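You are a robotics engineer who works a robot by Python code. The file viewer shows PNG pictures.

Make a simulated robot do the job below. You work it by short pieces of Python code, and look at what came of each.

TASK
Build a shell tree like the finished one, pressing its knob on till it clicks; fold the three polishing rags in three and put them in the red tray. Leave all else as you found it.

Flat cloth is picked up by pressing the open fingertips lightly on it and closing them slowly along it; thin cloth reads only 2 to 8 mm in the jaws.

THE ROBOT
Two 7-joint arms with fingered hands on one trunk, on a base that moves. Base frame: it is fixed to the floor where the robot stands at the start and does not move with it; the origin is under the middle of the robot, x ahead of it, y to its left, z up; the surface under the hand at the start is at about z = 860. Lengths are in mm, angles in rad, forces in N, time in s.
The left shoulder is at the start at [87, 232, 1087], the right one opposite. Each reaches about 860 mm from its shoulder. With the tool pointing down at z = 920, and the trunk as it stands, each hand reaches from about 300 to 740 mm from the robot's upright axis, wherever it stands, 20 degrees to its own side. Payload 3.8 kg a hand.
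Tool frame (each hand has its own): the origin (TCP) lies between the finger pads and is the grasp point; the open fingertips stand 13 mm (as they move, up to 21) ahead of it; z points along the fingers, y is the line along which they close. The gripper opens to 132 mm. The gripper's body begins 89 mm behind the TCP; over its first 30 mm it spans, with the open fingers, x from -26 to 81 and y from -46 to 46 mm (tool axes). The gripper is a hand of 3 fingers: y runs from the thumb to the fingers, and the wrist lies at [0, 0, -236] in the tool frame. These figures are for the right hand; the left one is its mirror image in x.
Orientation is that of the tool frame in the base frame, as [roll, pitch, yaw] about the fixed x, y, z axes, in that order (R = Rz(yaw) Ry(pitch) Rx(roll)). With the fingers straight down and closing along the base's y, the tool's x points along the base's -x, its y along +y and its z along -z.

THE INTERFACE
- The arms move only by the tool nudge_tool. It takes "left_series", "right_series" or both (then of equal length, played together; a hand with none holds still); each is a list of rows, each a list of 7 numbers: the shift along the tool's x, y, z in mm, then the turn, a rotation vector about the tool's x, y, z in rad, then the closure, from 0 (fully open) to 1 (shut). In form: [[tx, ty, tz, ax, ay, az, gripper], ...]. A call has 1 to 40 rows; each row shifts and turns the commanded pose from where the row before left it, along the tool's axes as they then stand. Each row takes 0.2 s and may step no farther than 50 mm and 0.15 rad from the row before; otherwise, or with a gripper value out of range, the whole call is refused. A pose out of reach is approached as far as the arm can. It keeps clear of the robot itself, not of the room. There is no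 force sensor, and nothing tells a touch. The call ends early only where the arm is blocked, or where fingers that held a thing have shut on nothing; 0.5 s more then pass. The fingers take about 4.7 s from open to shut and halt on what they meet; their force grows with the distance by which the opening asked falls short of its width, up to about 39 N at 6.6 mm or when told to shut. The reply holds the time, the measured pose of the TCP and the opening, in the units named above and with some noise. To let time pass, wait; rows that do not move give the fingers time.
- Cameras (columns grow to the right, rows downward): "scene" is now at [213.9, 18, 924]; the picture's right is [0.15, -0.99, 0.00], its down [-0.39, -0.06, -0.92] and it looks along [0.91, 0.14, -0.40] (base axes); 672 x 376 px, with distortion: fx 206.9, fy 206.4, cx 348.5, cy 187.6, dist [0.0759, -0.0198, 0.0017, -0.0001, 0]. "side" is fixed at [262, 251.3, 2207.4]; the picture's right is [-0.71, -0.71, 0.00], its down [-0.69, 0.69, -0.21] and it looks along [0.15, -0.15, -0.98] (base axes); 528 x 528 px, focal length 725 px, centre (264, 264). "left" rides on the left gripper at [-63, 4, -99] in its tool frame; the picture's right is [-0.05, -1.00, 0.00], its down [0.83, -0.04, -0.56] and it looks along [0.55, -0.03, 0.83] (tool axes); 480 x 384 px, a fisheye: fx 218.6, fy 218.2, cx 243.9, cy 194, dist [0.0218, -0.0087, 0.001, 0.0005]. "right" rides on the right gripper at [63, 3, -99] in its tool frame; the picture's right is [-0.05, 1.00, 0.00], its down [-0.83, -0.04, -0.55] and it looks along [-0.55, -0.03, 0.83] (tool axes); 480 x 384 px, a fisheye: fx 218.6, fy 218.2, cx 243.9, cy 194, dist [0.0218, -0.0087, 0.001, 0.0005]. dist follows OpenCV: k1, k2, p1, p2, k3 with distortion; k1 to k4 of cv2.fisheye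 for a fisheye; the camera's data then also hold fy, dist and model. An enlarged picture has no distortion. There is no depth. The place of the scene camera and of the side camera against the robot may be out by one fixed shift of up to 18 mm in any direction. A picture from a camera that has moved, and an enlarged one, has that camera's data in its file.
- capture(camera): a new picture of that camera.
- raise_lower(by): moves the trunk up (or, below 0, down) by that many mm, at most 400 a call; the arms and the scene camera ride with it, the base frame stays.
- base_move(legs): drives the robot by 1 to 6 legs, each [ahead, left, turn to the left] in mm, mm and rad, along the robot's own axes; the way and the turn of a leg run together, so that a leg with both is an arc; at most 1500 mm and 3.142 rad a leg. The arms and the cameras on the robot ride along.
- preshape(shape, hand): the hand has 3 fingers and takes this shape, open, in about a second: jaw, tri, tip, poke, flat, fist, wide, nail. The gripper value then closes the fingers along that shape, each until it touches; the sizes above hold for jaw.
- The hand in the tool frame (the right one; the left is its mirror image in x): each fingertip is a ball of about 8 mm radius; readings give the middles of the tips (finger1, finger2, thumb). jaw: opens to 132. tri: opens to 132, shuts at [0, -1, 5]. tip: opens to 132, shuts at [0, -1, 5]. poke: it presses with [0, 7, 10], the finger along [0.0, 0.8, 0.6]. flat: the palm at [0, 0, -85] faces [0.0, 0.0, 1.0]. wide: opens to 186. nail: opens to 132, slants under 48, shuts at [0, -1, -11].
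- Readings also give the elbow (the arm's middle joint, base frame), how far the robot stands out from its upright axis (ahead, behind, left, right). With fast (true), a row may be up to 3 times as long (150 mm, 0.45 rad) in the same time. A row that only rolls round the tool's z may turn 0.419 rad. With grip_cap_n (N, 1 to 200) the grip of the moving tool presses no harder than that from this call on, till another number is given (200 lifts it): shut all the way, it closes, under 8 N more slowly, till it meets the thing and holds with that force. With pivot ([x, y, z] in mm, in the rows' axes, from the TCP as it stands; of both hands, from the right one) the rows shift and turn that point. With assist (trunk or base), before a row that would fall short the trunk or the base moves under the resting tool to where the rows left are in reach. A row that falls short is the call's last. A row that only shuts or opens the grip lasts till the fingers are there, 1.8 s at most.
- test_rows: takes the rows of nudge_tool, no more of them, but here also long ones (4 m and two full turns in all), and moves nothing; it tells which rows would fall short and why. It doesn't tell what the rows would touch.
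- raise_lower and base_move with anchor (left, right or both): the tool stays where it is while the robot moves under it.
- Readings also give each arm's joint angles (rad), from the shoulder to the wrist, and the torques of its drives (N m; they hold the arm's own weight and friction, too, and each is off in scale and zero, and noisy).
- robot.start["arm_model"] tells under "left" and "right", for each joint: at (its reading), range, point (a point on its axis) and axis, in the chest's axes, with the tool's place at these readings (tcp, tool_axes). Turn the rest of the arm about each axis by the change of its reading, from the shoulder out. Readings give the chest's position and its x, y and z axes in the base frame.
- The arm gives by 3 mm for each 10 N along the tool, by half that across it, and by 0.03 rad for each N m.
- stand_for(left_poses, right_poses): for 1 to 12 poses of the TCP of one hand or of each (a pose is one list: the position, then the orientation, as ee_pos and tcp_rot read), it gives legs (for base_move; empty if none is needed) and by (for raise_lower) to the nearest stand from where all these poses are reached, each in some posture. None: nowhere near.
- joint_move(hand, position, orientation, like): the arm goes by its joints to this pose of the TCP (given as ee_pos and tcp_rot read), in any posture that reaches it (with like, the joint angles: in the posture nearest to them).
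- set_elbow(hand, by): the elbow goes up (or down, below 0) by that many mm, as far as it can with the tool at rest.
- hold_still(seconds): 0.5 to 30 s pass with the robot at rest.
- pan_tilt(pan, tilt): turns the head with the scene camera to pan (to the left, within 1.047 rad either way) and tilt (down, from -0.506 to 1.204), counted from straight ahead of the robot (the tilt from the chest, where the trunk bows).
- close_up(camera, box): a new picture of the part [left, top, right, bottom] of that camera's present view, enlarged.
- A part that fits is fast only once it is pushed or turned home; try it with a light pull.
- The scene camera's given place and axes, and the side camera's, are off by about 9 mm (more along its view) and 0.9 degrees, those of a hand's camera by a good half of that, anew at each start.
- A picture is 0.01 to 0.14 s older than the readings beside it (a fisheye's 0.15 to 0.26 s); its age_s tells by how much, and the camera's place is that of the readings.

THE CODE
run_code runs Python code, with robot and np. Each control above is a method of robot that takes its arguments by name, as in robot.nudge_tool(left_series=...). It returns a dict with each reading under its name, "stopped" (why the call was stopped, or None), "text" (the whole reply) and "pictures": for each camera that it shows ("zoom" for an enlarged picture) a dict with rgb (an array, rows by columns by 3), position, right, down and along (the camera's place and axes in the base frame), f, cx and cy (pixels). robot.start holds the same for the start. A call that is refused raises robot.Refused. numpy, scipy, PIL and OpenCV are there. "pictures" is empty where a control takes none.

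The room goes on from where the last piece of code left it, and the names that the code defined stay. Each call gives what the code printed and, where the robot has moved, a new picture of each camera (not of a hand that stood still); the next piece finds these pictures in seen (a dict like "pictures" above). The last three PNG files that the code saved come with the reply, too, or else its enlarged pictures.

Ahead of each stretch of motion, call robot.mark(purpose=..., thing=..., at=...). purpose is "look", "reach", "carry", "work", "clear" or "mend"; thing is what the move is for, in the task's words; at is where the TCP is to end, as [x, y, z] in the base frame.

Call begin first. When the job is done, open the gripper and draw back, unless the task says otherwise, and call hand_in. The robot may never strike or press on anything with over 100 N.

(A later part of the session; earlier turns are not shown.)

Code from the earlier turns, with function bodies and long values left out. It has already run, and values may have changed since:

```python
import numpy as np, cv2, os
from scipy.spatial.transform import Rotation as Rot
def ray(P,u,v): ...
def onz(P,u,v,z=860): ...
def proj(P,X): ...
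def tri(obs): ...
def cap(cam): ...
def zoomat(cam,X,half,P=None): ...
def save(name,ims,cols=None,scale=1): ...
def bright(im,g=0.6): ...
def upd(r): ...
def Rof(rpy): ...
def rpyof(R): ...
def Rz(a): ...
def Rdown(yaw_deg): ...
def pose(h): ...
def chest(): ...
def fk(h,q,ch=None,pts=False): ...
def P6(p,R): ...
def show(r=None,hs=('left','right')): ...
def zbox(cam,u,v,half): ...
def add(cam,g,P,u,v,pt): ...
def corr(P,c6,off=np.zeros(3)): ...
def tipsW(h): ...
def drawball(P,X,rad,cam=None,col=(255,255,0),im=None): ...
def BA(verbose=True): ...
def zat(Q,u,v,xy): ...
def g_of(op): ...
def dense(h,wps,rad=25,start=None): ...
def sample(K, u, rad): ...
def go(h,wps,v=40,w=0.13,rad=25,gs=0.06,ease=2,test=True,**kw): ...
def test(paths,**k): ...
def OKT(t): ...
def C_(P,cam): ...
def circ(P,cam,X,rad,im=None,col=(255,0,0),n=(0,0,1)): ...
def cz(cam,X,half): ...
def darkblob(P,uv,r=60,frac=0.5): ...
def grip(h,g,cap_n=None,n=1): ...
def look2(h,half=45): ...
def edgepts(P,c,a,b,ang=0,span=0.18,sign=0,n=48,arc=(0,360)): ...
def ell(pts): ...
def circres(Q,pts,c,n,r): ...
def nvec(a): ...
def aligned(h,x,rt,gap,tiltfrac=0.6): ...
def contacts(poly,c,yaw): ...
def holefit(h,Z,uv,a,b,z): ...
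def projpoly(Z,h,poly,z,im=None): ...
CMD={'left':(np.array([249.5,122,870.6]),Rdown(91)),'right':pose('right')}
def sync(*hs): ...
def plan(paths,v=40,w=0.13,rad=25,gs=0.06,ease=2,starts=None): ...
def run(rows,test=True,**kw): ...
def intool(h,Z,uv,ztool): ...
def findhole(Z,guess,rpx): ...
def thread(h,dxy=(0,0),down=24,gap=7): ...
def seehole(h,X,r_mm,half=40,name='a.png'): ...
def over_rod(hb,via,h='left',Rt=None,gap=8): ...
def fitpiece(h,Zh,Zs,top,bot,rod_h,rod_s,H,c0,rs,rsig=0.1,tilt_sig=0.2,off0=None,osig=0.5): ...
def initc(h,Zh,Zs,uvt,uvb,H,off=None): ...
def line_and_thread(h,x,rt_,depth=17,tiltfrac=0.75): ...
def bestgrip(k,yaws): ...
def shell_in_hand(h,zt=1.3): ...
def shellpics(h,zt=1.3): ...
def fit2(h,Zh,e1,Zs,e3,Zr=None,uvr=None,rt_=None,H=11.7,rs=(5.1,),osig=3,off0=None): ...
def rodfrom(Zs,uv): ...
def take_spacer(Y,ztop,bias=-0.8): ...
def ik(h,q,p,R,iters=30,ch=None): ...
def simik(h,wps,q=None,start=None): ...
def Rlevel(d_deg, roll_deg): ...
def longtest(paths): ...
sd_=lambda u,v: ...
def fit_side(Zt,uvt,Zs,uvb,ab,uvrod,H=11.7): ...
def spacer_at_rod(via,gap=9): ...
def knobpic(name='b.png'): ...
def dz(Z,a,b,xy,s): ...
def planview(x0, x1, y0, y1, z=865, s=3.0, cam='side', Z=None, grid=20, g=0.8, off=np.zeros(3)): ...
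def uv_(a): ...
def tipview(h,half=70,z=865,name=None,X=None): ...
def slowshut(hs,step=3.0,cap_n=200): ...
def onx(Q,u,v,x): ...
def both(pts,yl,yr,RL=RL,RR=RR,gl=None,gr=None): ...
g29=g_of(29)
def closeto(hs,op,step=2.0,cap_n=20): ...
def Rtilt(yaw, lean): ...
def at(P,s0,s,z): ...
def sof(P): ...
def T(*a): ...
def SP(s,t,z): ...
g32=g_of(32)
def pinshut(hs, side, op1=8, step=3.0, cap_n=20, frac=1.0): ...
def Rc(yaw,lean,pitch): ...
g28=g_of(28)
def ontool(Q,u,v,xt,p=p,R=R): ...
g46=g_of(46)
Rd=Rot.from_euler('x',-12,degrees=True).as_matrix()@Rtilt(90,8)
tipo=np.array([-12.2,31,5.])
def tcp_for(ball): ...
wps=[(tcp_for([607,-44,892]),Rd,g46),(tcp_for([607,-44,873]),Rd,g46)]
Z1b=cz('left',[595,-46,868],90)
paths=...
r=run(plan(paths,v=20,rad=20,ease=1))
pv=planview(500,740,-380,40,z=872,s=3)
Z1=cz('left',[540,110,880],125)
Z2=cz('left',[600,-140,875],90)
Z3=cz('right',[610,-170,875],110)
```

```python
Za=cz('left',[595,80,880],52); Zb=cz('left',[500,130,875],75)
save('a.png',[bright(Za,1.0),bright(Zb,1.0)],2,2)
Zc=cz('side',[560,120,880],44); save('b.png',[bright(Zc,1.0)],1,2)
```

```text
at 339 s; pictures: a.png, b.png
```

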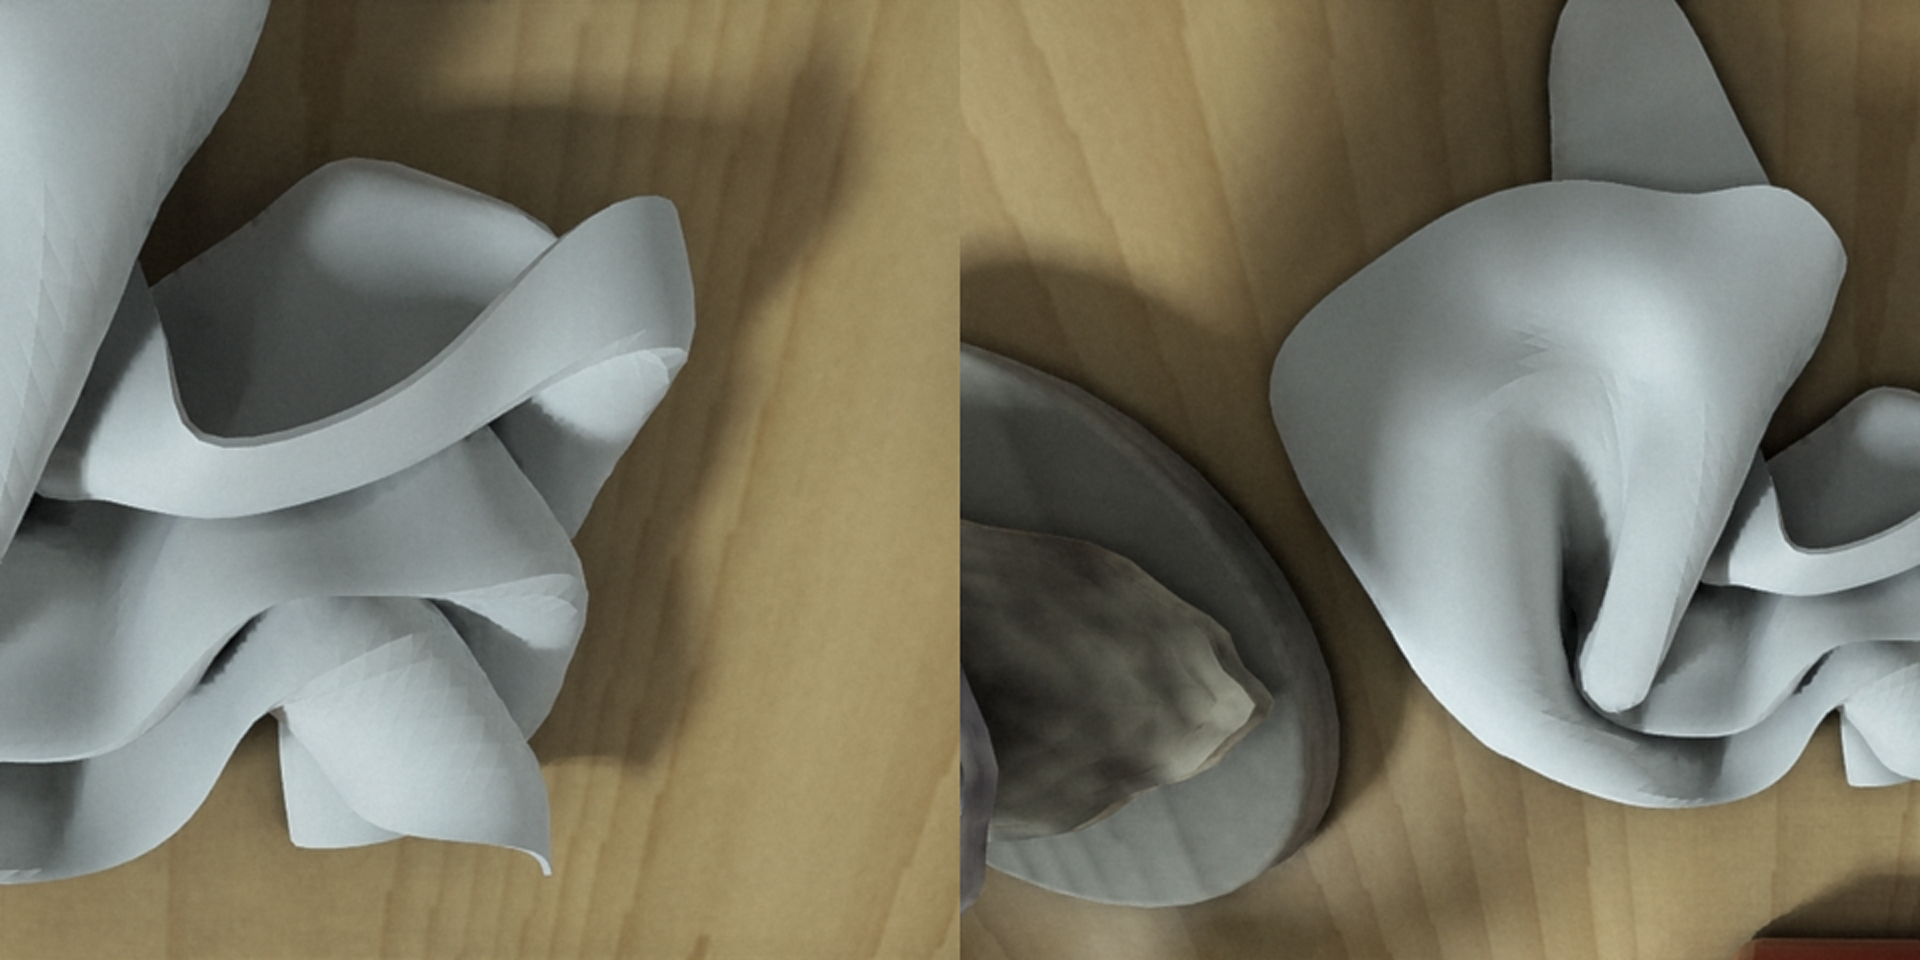

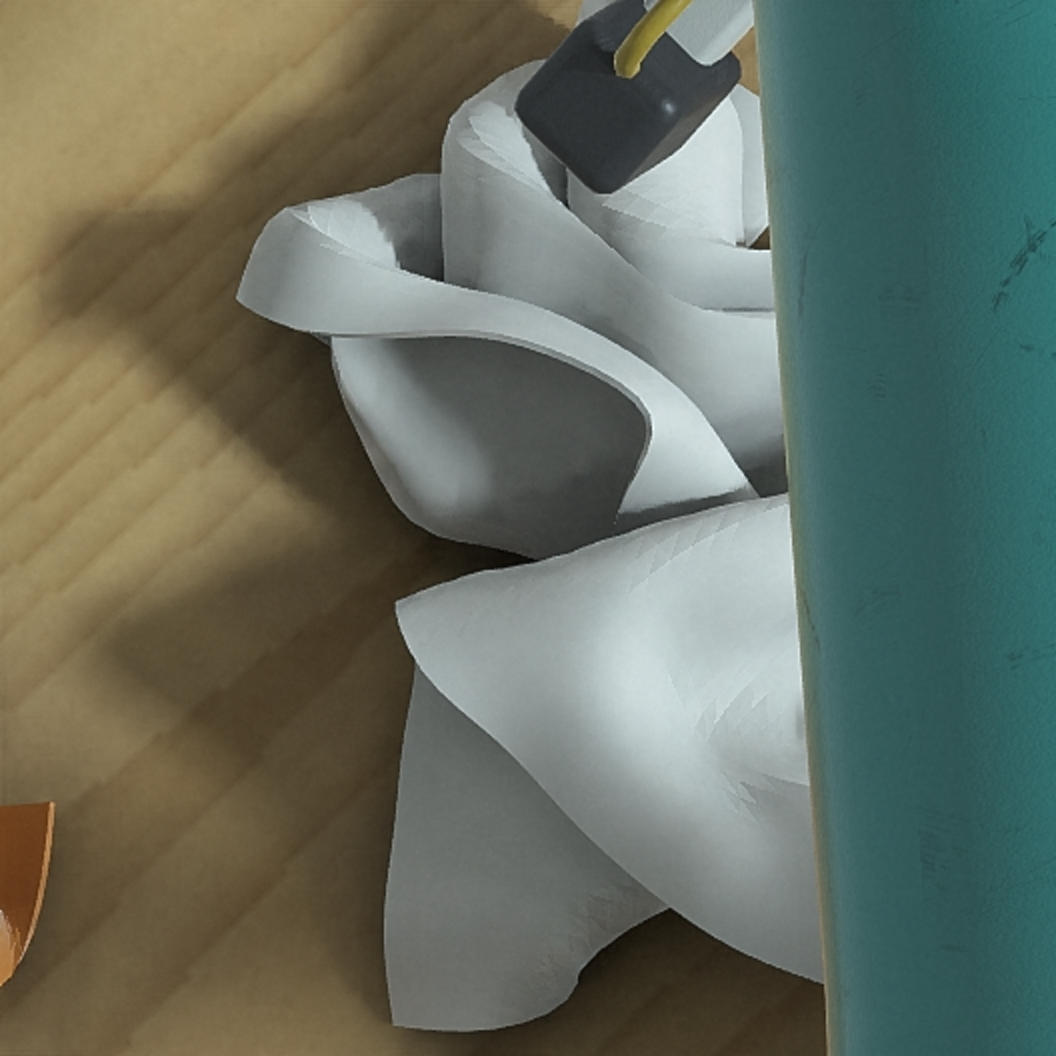

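```python
QS=C_(cap('side'),'side'); QA=C_(Za,'left')
def tri_side(xy,z0,Q,u,v):
    o1=QS['position']; d1=np.array([xy[0],xy[1],z0])-o1; d1/=np.linalg.norm(d1)
    o2,d2=ray(Q,u,v); d2=d2/np.linalg.norm(d2)
    t=np.linalg.lstsq(np.c_[d1,-d2],o2-o1,rcond=None)[0]; a,b=o1+d1*t[0],o2+d2*t[1]
    return np.round(b,1),round(float(np.linalg.norm(a-b)),1)
print('B',tri_side((622,38),866,QA,550/2,874/2))
print('low piece',tri_side((574,40.5),866,QA,295/2,846/2))
print('notch',tri_side((572,60),866,QA,278/2,710/2))
for u,v in [(550,874),(500,848),(410,835),(340,790),(545,790),(500,700),(430,600)]:
    print((u,v),[np.round(onz(QA,u/2,v/2,z),0) for z in(880,895,910)])
print(QA['position'])
```

```text
B (array([608.4,  46.1, 916.4]), 0.3)
low piece (array([585.8,  31.3, 819.9]), 2.2)
notch (array([575.4,  60. , 855. ]), 1.8)
(550, 874) [array([622.,  39., 880.]), array([616.,  42., 895.]), array([611.,  45., 910.])]
(500, 848) [array([612.,  43., 880.]), array([607.,  46., 895.]), array([602.,  48., 910.])]
(410, 835) [array([596.,  45., 880.]), array([592.,  47., 895.]), array([588.,  50., 910.])]
(340, 790) [array([583.,  51., 880.]), array([580.,  53., 895.]), array([577.,  55., 910.])]
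(545, 790) [array([618.,  52., 880.]), array([613.,  54., 895.]), array([608.,  56., 910.])]
(500, 700) [array([608.,  65., 880.]), array([604.,  66., 895.]), array([599.,  68., 910.])]
(430, 600) [array([595.,  78., 880.]), array([591.,  79., 895.]), array([587.,  79., 910.])]
[ 539.    83.7 1107.7]
at 339 s; pictures: none, as the robot has not moved
```

```python
robot.mark(purpose='reach',thing='white polishing rag (free corner)',at=[603,52,905])
g26=g_of(26)
r=go('left',[(np.array([600,50,960.]),Rc(20,0,0),g26)],v=20,w=0.14,ease=1); show(r,['left'])
Zd=cz('left',[600,55,895],70)
save('a.png',[bright(Zd,1.0)],1,2)
```

```text
stopped: None t 341.1
left [599.9  50.1 960.1] yaw 20.1 tilt 0.2 open 26.9 tips [[-11.2, 21.0, 4.8], [12.1, 20.8, 4.7], [-0.4, -22.2, 4.1]] q [2.232, 0.967, -1.613, 0.984, -1.236, 1.611, -0.752] elbow [321.8, 160.1, 1174.9]
base [-48.0, -194.8, 0.009] chest [-6.7, -196.4, 1072.6]
at 341 s; pictures: scene, left, side, a.png
```

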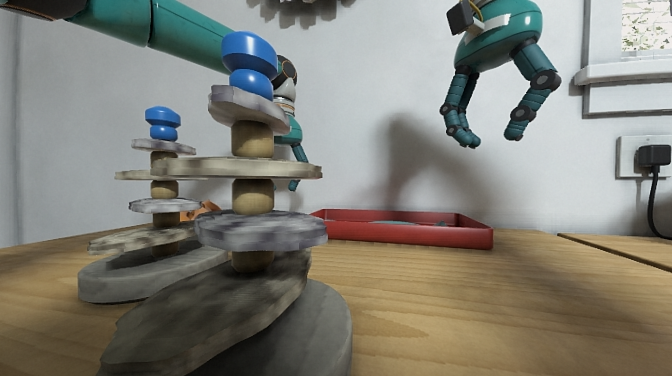

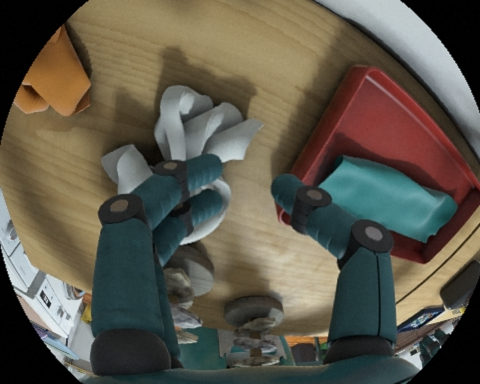

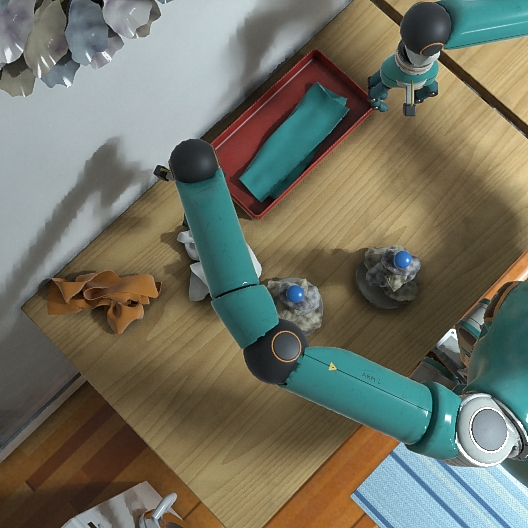

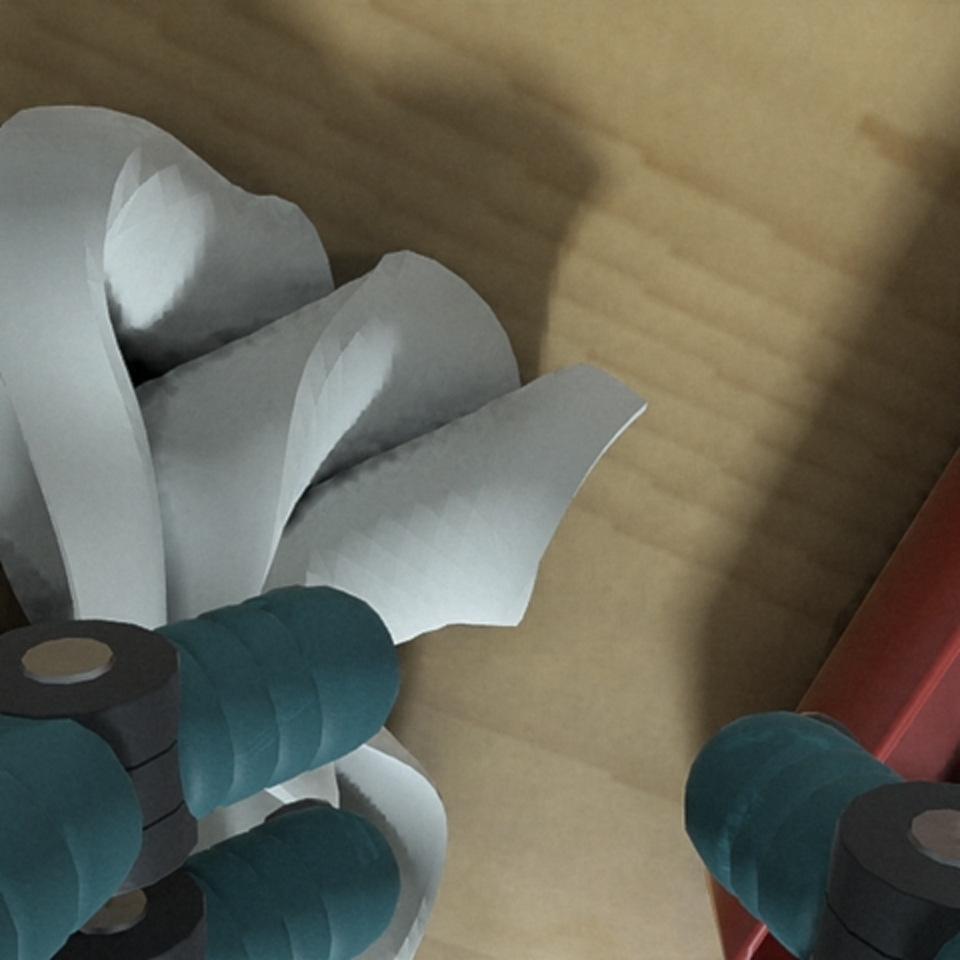

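```python
QD=C_(Zd,'left')
print('tip',tri([(QA,550/2,874/2),(QD,648/2,405/2)]))
for nm,(u,v) in dict(v1=(585,363),v2=(520,623),v3=(445,627),v4=(590,470)).items():
    o,d=ray(QD,u/2,v/2); print(nm,[(np.round(o+d*(z-o[2])/d[2],0).tolist(),np.round(np.array(proj(QA,o+d*(z-o[2])/d[2]))*2,0).tolist()) for z in(865,875,885,895,905)])
Ze=cz('left',[605,45,890],40); Zf=cz('right',[600,50,890],40); Zg=cz('scene',[600,45,890],31)
save('a.png',[bright(Ze,1.0),bright(Zf,1.0)],2,2)
```

```text
tip (array([620.1,  40.1, 883.9]), [0.4, 0.4])
v1 [([618.0, 48.0, 865.0], [513.0, 805.0]), ([620.0, 49.0, 875.0], [543.0, 806.0]), ([622.0, 51.0, 885.0], [575.0, 806.0]), ([624.0, 52.0, 895.0], [610.0, 807.0]), ([626.0, 54.0, 905.0], [648.0, 808.0])]
v2 [([577.0, 40.0, 865.0], [285.0, 840.0]), ([581.0, 42.0, 875.0], [318.0, 840.0]), ([585.0, 44.0, 885.0], [354.0, 841.0]), ([589.0, 46.0, 895.0], [393.0, 841.0]), ([594.0, 48.0, 905.0], [435.0, 841.0])]
v3 [([571.0, 51.0, 865.0], [259.0, 772.0]), ([576.0, 53.0, 875.0], [294.0, 773.0]), ([580.0, 54.0, 885.0], [331.0, 774.0]), ([585.0, 55.0, 895.0], [372.0, 776.0]), ([589.0, 57.0, 905.0], [416.0, 777.0])]
v4 [([604.0, 40.0, 865.0], [432.0, 845.0]), ([607.0, 42.0, 875.0], [463.0, 845.0]), ([609.0, 44.0, 885.0], [496.0, 846.0]), ([612.0, 46.0, 895.0], [532.0, 846.0]), ([615.0, 48.0, 905.0], [571.0, 846.0])]
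at 341 s; pictures: a.png
```

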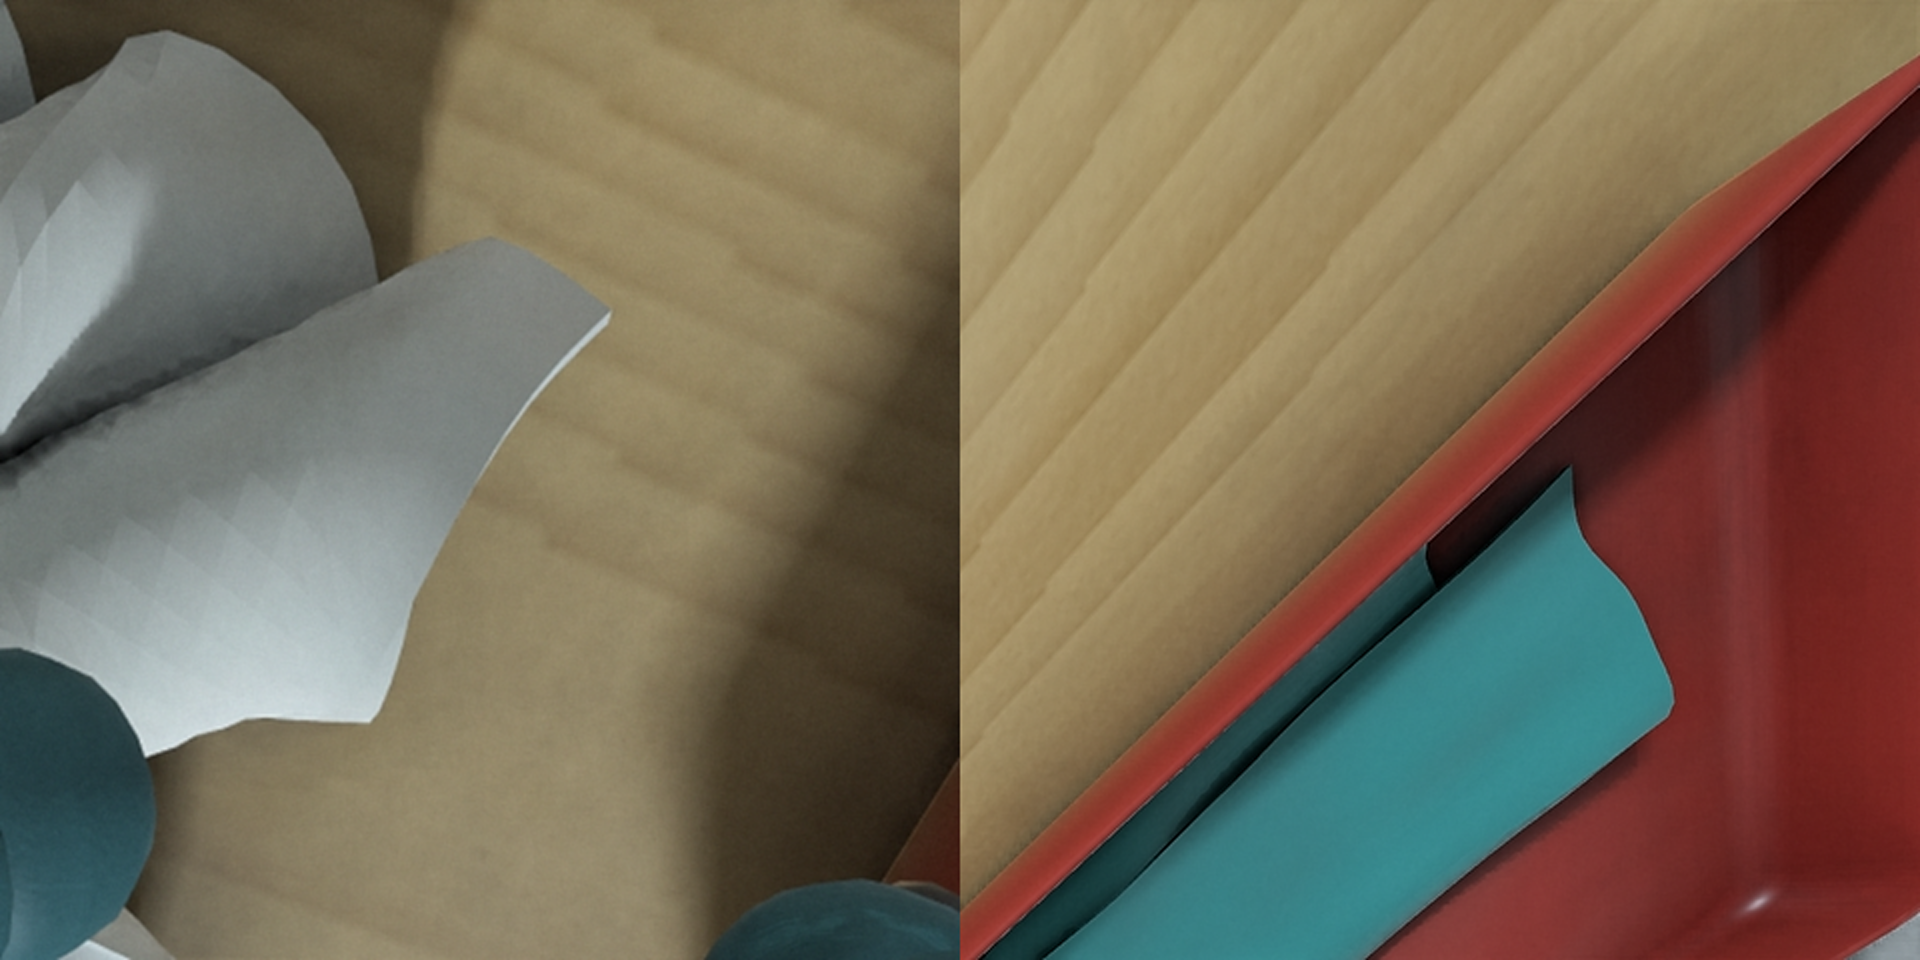

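```python
g17=g_of(17); Rw=Rc(8,0,0)
r=go('left',[(np.array([608,43,915.]),Rw,g17),(np.array([608,43,881.]),Rw,g17)],v=12,rad=10,gs=0.04,ease=1); show(r,['left'])
Zd=cz('left',[608,43,880],60)
save('a.png',[bright(Zd,.9)],1,2)
```

```text
stopped: None t 343.1
left [607.7  42.5 881.9] yaw 8.0 tilt 0.3 open 17.7 tips [[-12.2, 16.6, 5.1], [12.8, 17.2, 5.4], [0.2, -17.2, 4.1]] q [2.101, 0.923, -1.606, 0.997, -1.285, 1.489, -0.942] elbow [332.9, 156.9, 1135.9]
base [-48.0, -194.8, 0.009] chest [-6.8, -196.4, 1072.6]
at 343 s; pictures: scene, left, side, a.png
```

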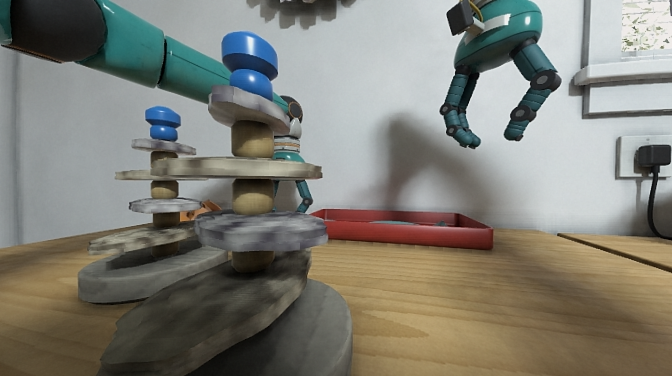

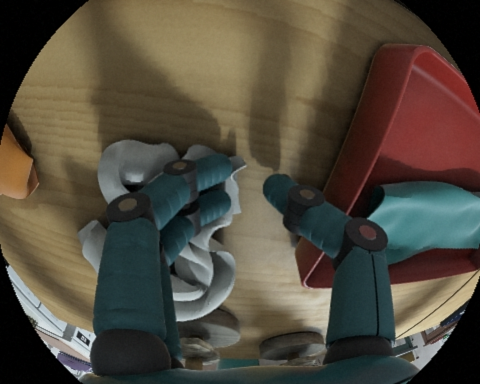

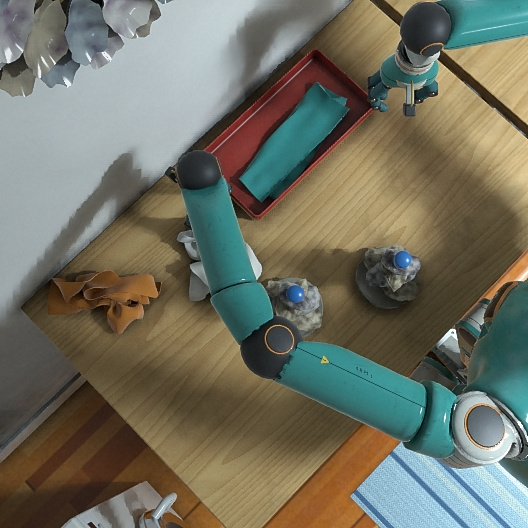

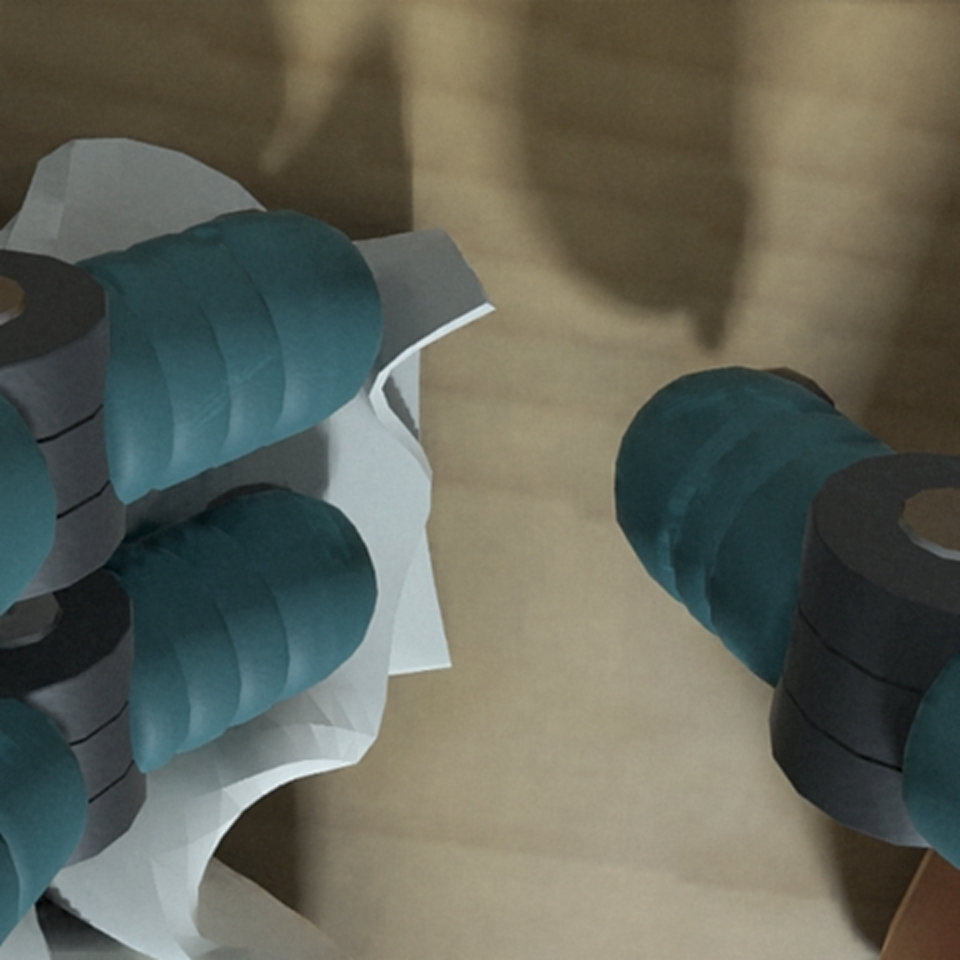

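```python
robot.mark(purpose='reach',thing='white polishing rag (corner at its left)',at=[519,172,875])
paths={'left':[(np.array([606,43,935.]),Rw,g17),(np.array([565,110,975.]),Rc(80,0,0),g26),(np.array([521,175,950.]),Rc(150,-2,0),g29)],
       'right':[(np.array([495,-300,1045.]),Rc(-50,0,0),g32),(np.array([510,-295,1090.]),Rc(-70,0,0),g29),(np.array([520,-290,1130.]),Rc(-90,0,0),g26)]}
r=run(plan(paths,v=30,w=0.145,rad=25,ease=1)); show(r,['left','right'])
r=upd(robot.base_move(legs=[[-54,409.5,-0.009]],anchor='left')); sync(); show(r,['left','right'])
Za=cz('left',[520,175,868],70); Zs=cz('scene',[520,175,870],31); Zr=cz('right',[520,175,870],45)
save('a.png',[bright(Za,.9),bright(Zr,.9),bright(Zs,.9)],2,1.4)
```

```text
stopped: None t 347.6
left [520.5 174.7 949.9] yaw 150.2 tilt 2.1 open 27.9 tips [[-12.0, 21.5, 5.8], [12.5, 22.3, 6.1], [-0.3, -22.4, 3.9]] q [2.299, 1.389, -1.796, 1.361, -1.166, 1.52, 1.429] elbow [237.9, 266.9, 1192.0]
right [ 519.7 -290.9 1130.6] yaw -89.9 tilt 0.2 open 25.2 tips [[12.1, 21.1, 5.3], [-12.3, 21.2, 4.3], [-0.3, -21.9, 4.1]] q [2.608, 0.81, -1.641, 1.023, 2.121, -1.836, 0.791] elbow [303.0, -475.1, 1274.1]
base [-48.0, -194.8, 0.009] chest [-6.6, -196.4, 1073.6]
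stopped: None t 356.1
left [523.2 171.  949.7] yaw 149.8 tilt 2.0 open 27.9 tips [[-12.0, 21.5, 5.8], [12.5, 22.3, 6.1], [-0.3, -22.4, 3.9]] q [2.34, 0.312, -1.703, 0.565, -1.051, 1.59, 1.758] elbow [284.0, 351.9, 1164.0]
right [ 464.4  109.5 1129.8] yaw -90.3 tilt 0.2 open 25.2 tips [[12.1, 21.1, 5.3], [-12.3, 21.2, 4.3], [-0.3, -21.9, 4.1]] q [2.606, 0.808, -1.641, 1.021, 2.121, -1.834, 0.789] elbow [245.0, -73.1, 1274.1]
base [-102.6, 208.2, 0.001] chest [-61.9, 208.4, 1073.9]
at 356 s; pictures: scene, right, left, side, a.png
```

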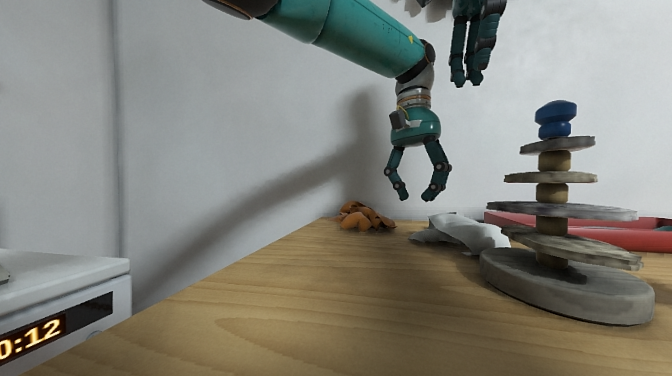

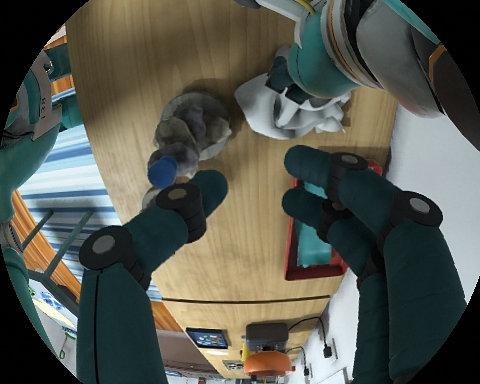

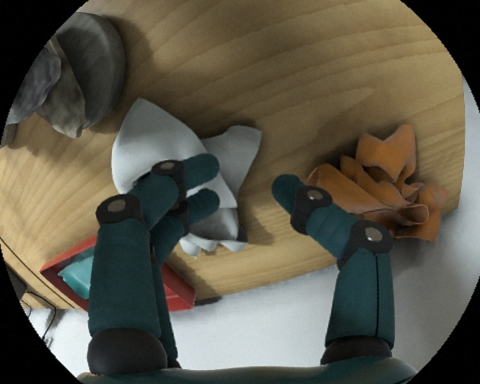

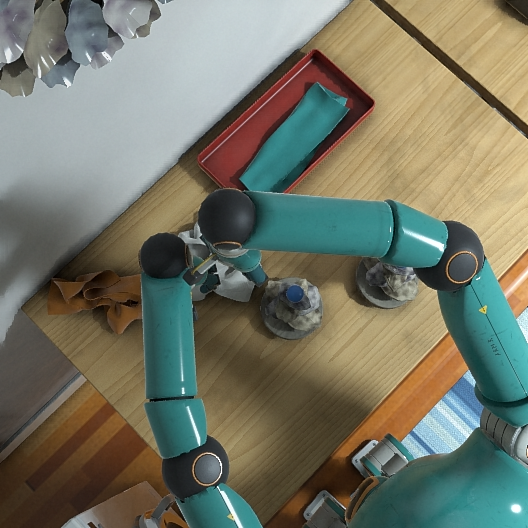

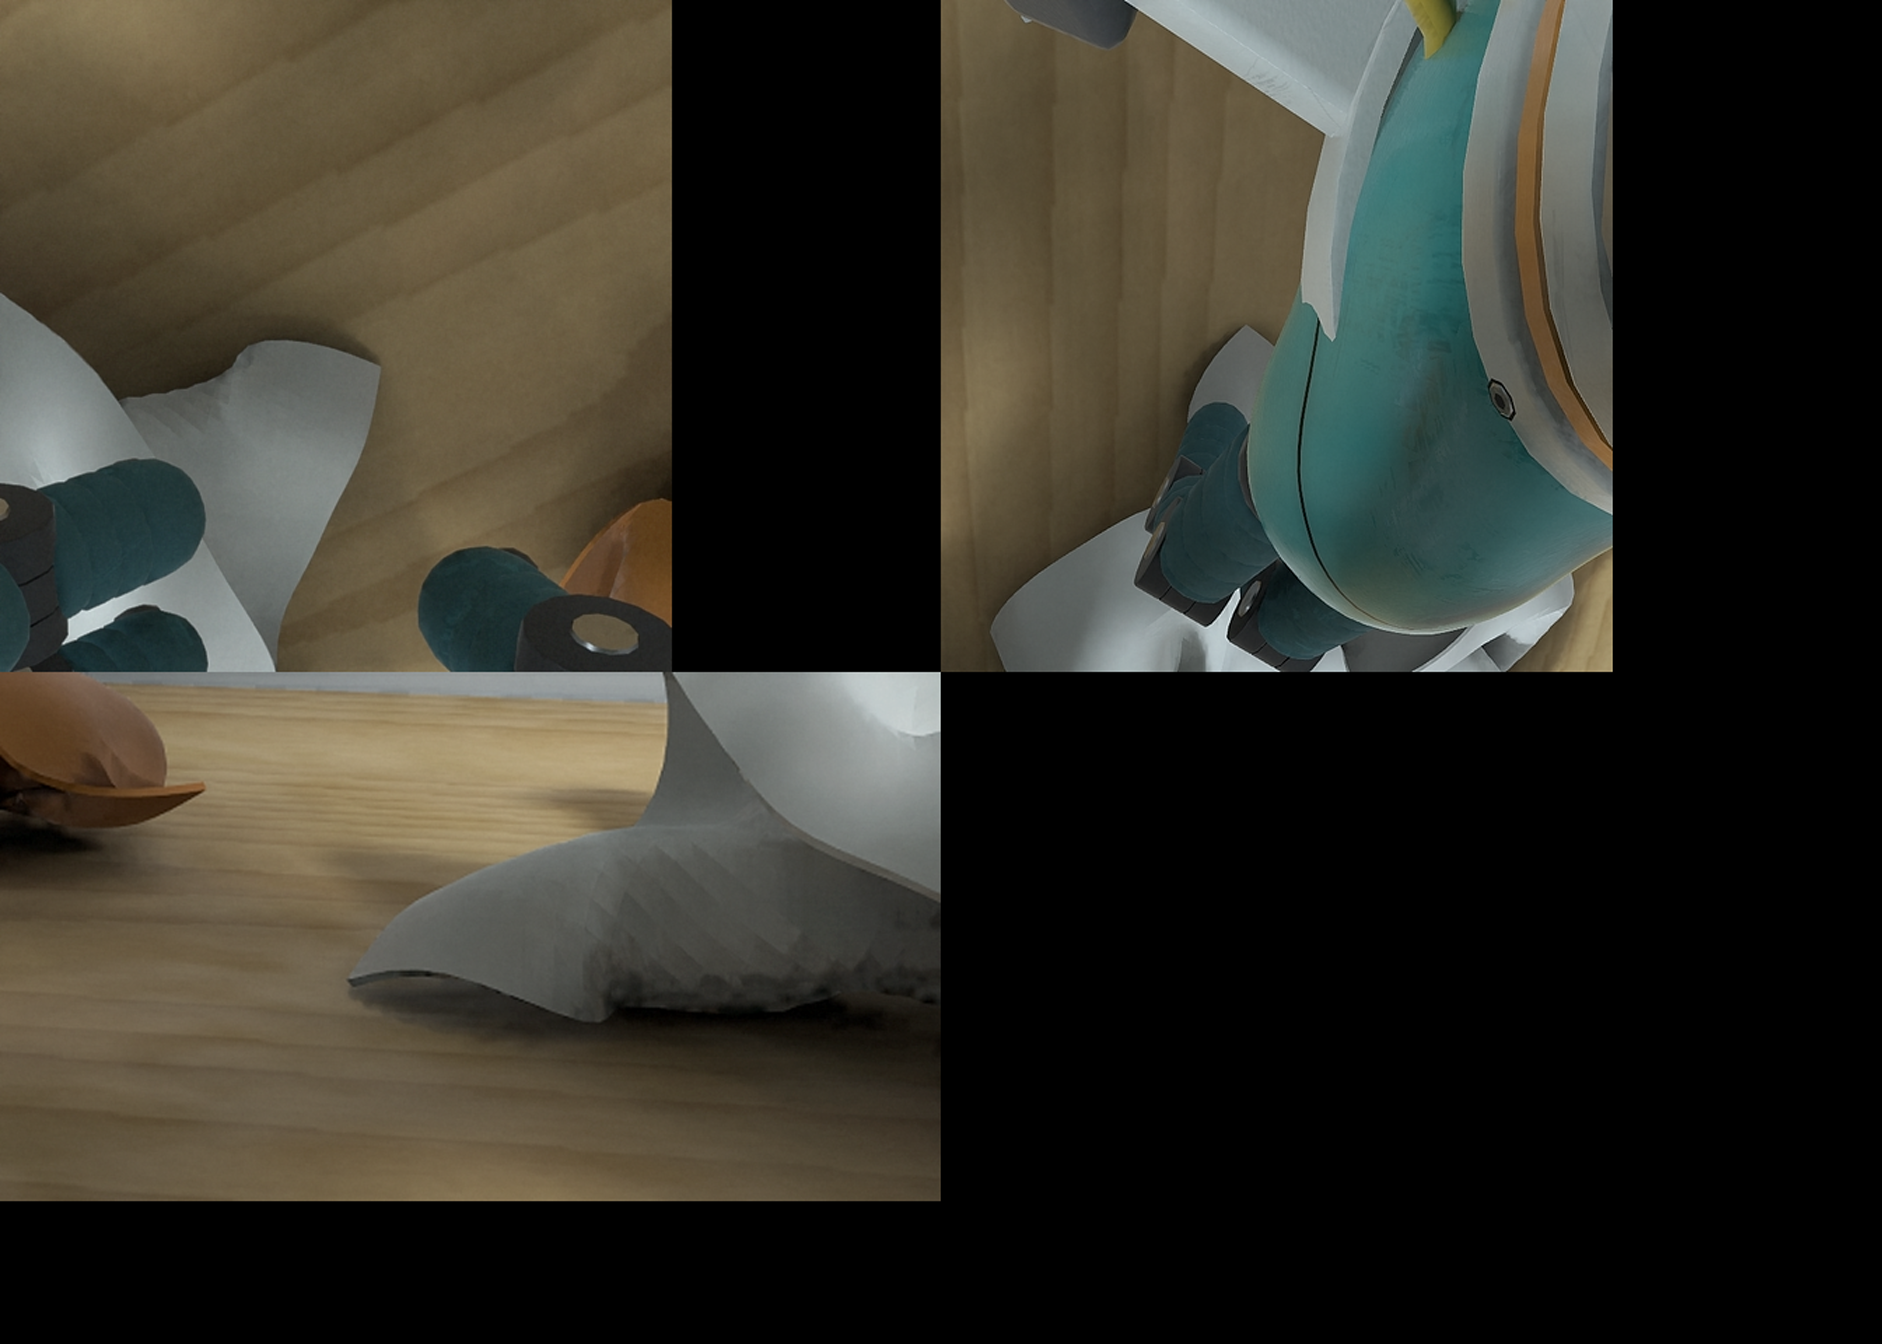

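```python
QA=C_(Za,'left');QH=C_(Zs,'scene')
print(tri([(QA,381/1.4,368/1.4),(QH,347/1.4,308/1.4)]))
def curve_tri(Q1,pts1,Q2,poly2):
    # for each pixel in view 1, the point of the polyline in view 2 whose ray meets it best
    P2=np.array(poly2,float); dense2=np.vstack([np.linspace(a,b,40) for a,b in zip(P2,P2[1:])]); out=[]
    for u,v in pts1:
        best=min((tri([(Q1,u,v),(Q2,a,b)]) for a,b in dense2[::2]),key=lambda t:t[1][0]); out.append(best[0]); print(np.round(best[0],1),best[1])
    return out
_=curve_tri(QA,np.array([(378,405),(362,455),(335,510),(305,570)])/1.4,QH,np.array([(347,308),(380,260),(410,233),(520,183),(640,153),(665,90)])/1.4)
_=curve_tri(QA,np.array([(330,348),(280,340),(245,350)])/1.4,QH,np.array([(347,308),(420,298),(480,312),(590,348)])/1.4)
```

```text
(array([525.1, 186.5, 862.7]), [2.2, 2.2])
[529.1 181.4 870.9] [0.0, 0.0]
[536.7 174.  872.7] [0.1, 0.1]
[544.5 164.1 875.2] [0.2, 0.2]
[554.2 151.9 876.4] [0.2, 0.2]
[515.5 177.2 866.1] [0.0, 0.0]
[509.7 168.7 865.2] [0.1, 0.1]
[508.5 162.1 864.1] [1.0, 1.0]
at 356 s; pictures: none, as the robot has not moved
```

```python
g18=g_of(18); Rw=Rc(135,-2.5,0)
r=go('left',[(np.array([531,171,905.]),Rw,g18),(np.array([531,171,871.5]),Rw,g18)],v=14,rad=10,gs=0.04,ease=1); show(r,['left'])
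A=[bright(cz('left',[531,171,868],60),.9),bright(cz('scene',[531,171,872],20),.9)]
save('a.png',A,2,1.4)
```

```text
left measured - commanded [0.6 0.2 7.1] ang 0.008
stopped: None t 358.0
left [531.6 171.2 878.6] yaw 135.0 tilt 2.1 open 18.4 tips [[-12.1, 16.7, 5.7], [12.0, 17.2, 5.5], [0.8, -17.4, 2.4]] q [2.222, 0.26, -1.705, 0.515, -1.103, 1.504, 1.47] elbow [290.0, 346.1, 1122.2]
base [-102.7, 208.2, 0.001] chest [-63.1, 208.2, 1074.2]
at 358 s; pictures: scene, left, side, a.png
```

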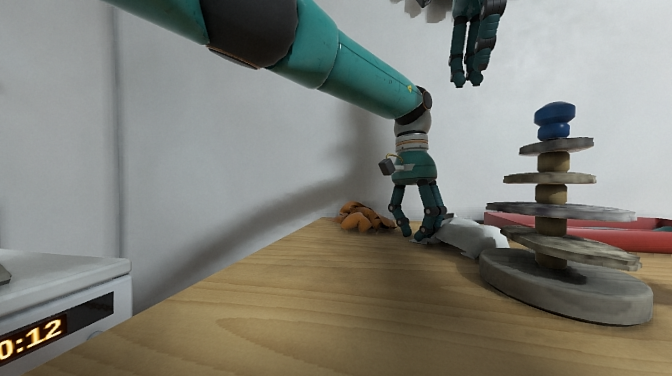

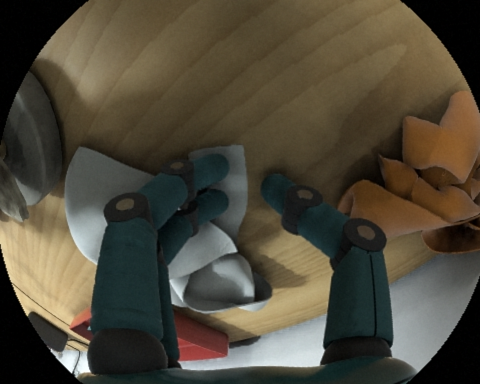

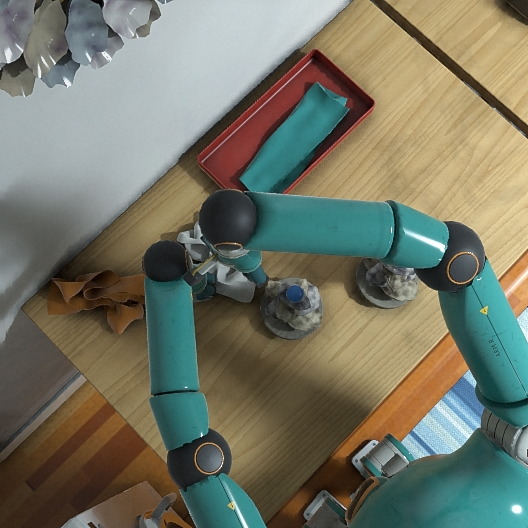

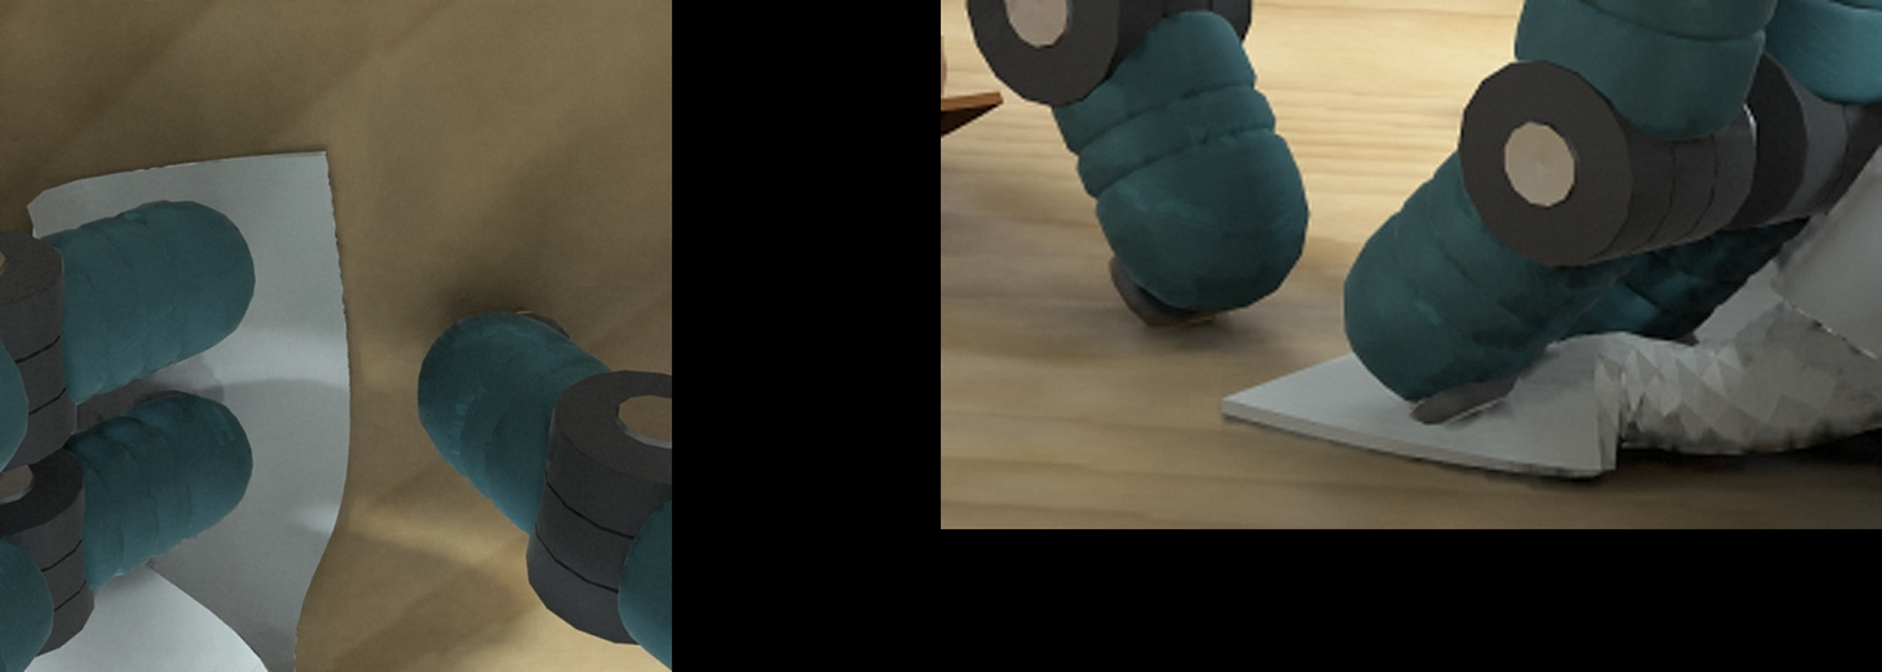

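```python
robot.mark(purpose='reach',thing='white polishing rag (pinch its corner)',at=[537,177,876])
r=go('left',[(np.array([531,171,873.5]),Rw,g18)],v=3,ease=1)
r=pinshut(['left'],{'left':-1},op1=2,step=2.5); show(r,['left'])
A=[bright(cz('left',[536,176,868],60),.9),bright(cz('scene',[536,176,872],20),.9)]
save('a.png',A,2,1.4)
```

```text
left measured - commanded [0.6 0.1 5.2] ang 0.007
   left measured - commanded [-1.7 -1.5  5. ] ang 0.002
stopped: None t 361.0
left [535.  175.2 878.5] yaw 134.9 tilt 2.6 open 0.0 tips [[-12.0, 2.4, 5.4], [11.2, 1.2, 5.1], [1.1, 0.1, 2.2]] q [2.213, 0.241, -1.702, 0.45, -1.098, 1.527, 1.428] elbow [289.0, 341.0, 1117.0]
base [-102.7, 208.2, 0.001] chest [-63.2, 207.9, 1074.0]
at 361 s; pictures: scene, left, side, a.png
```

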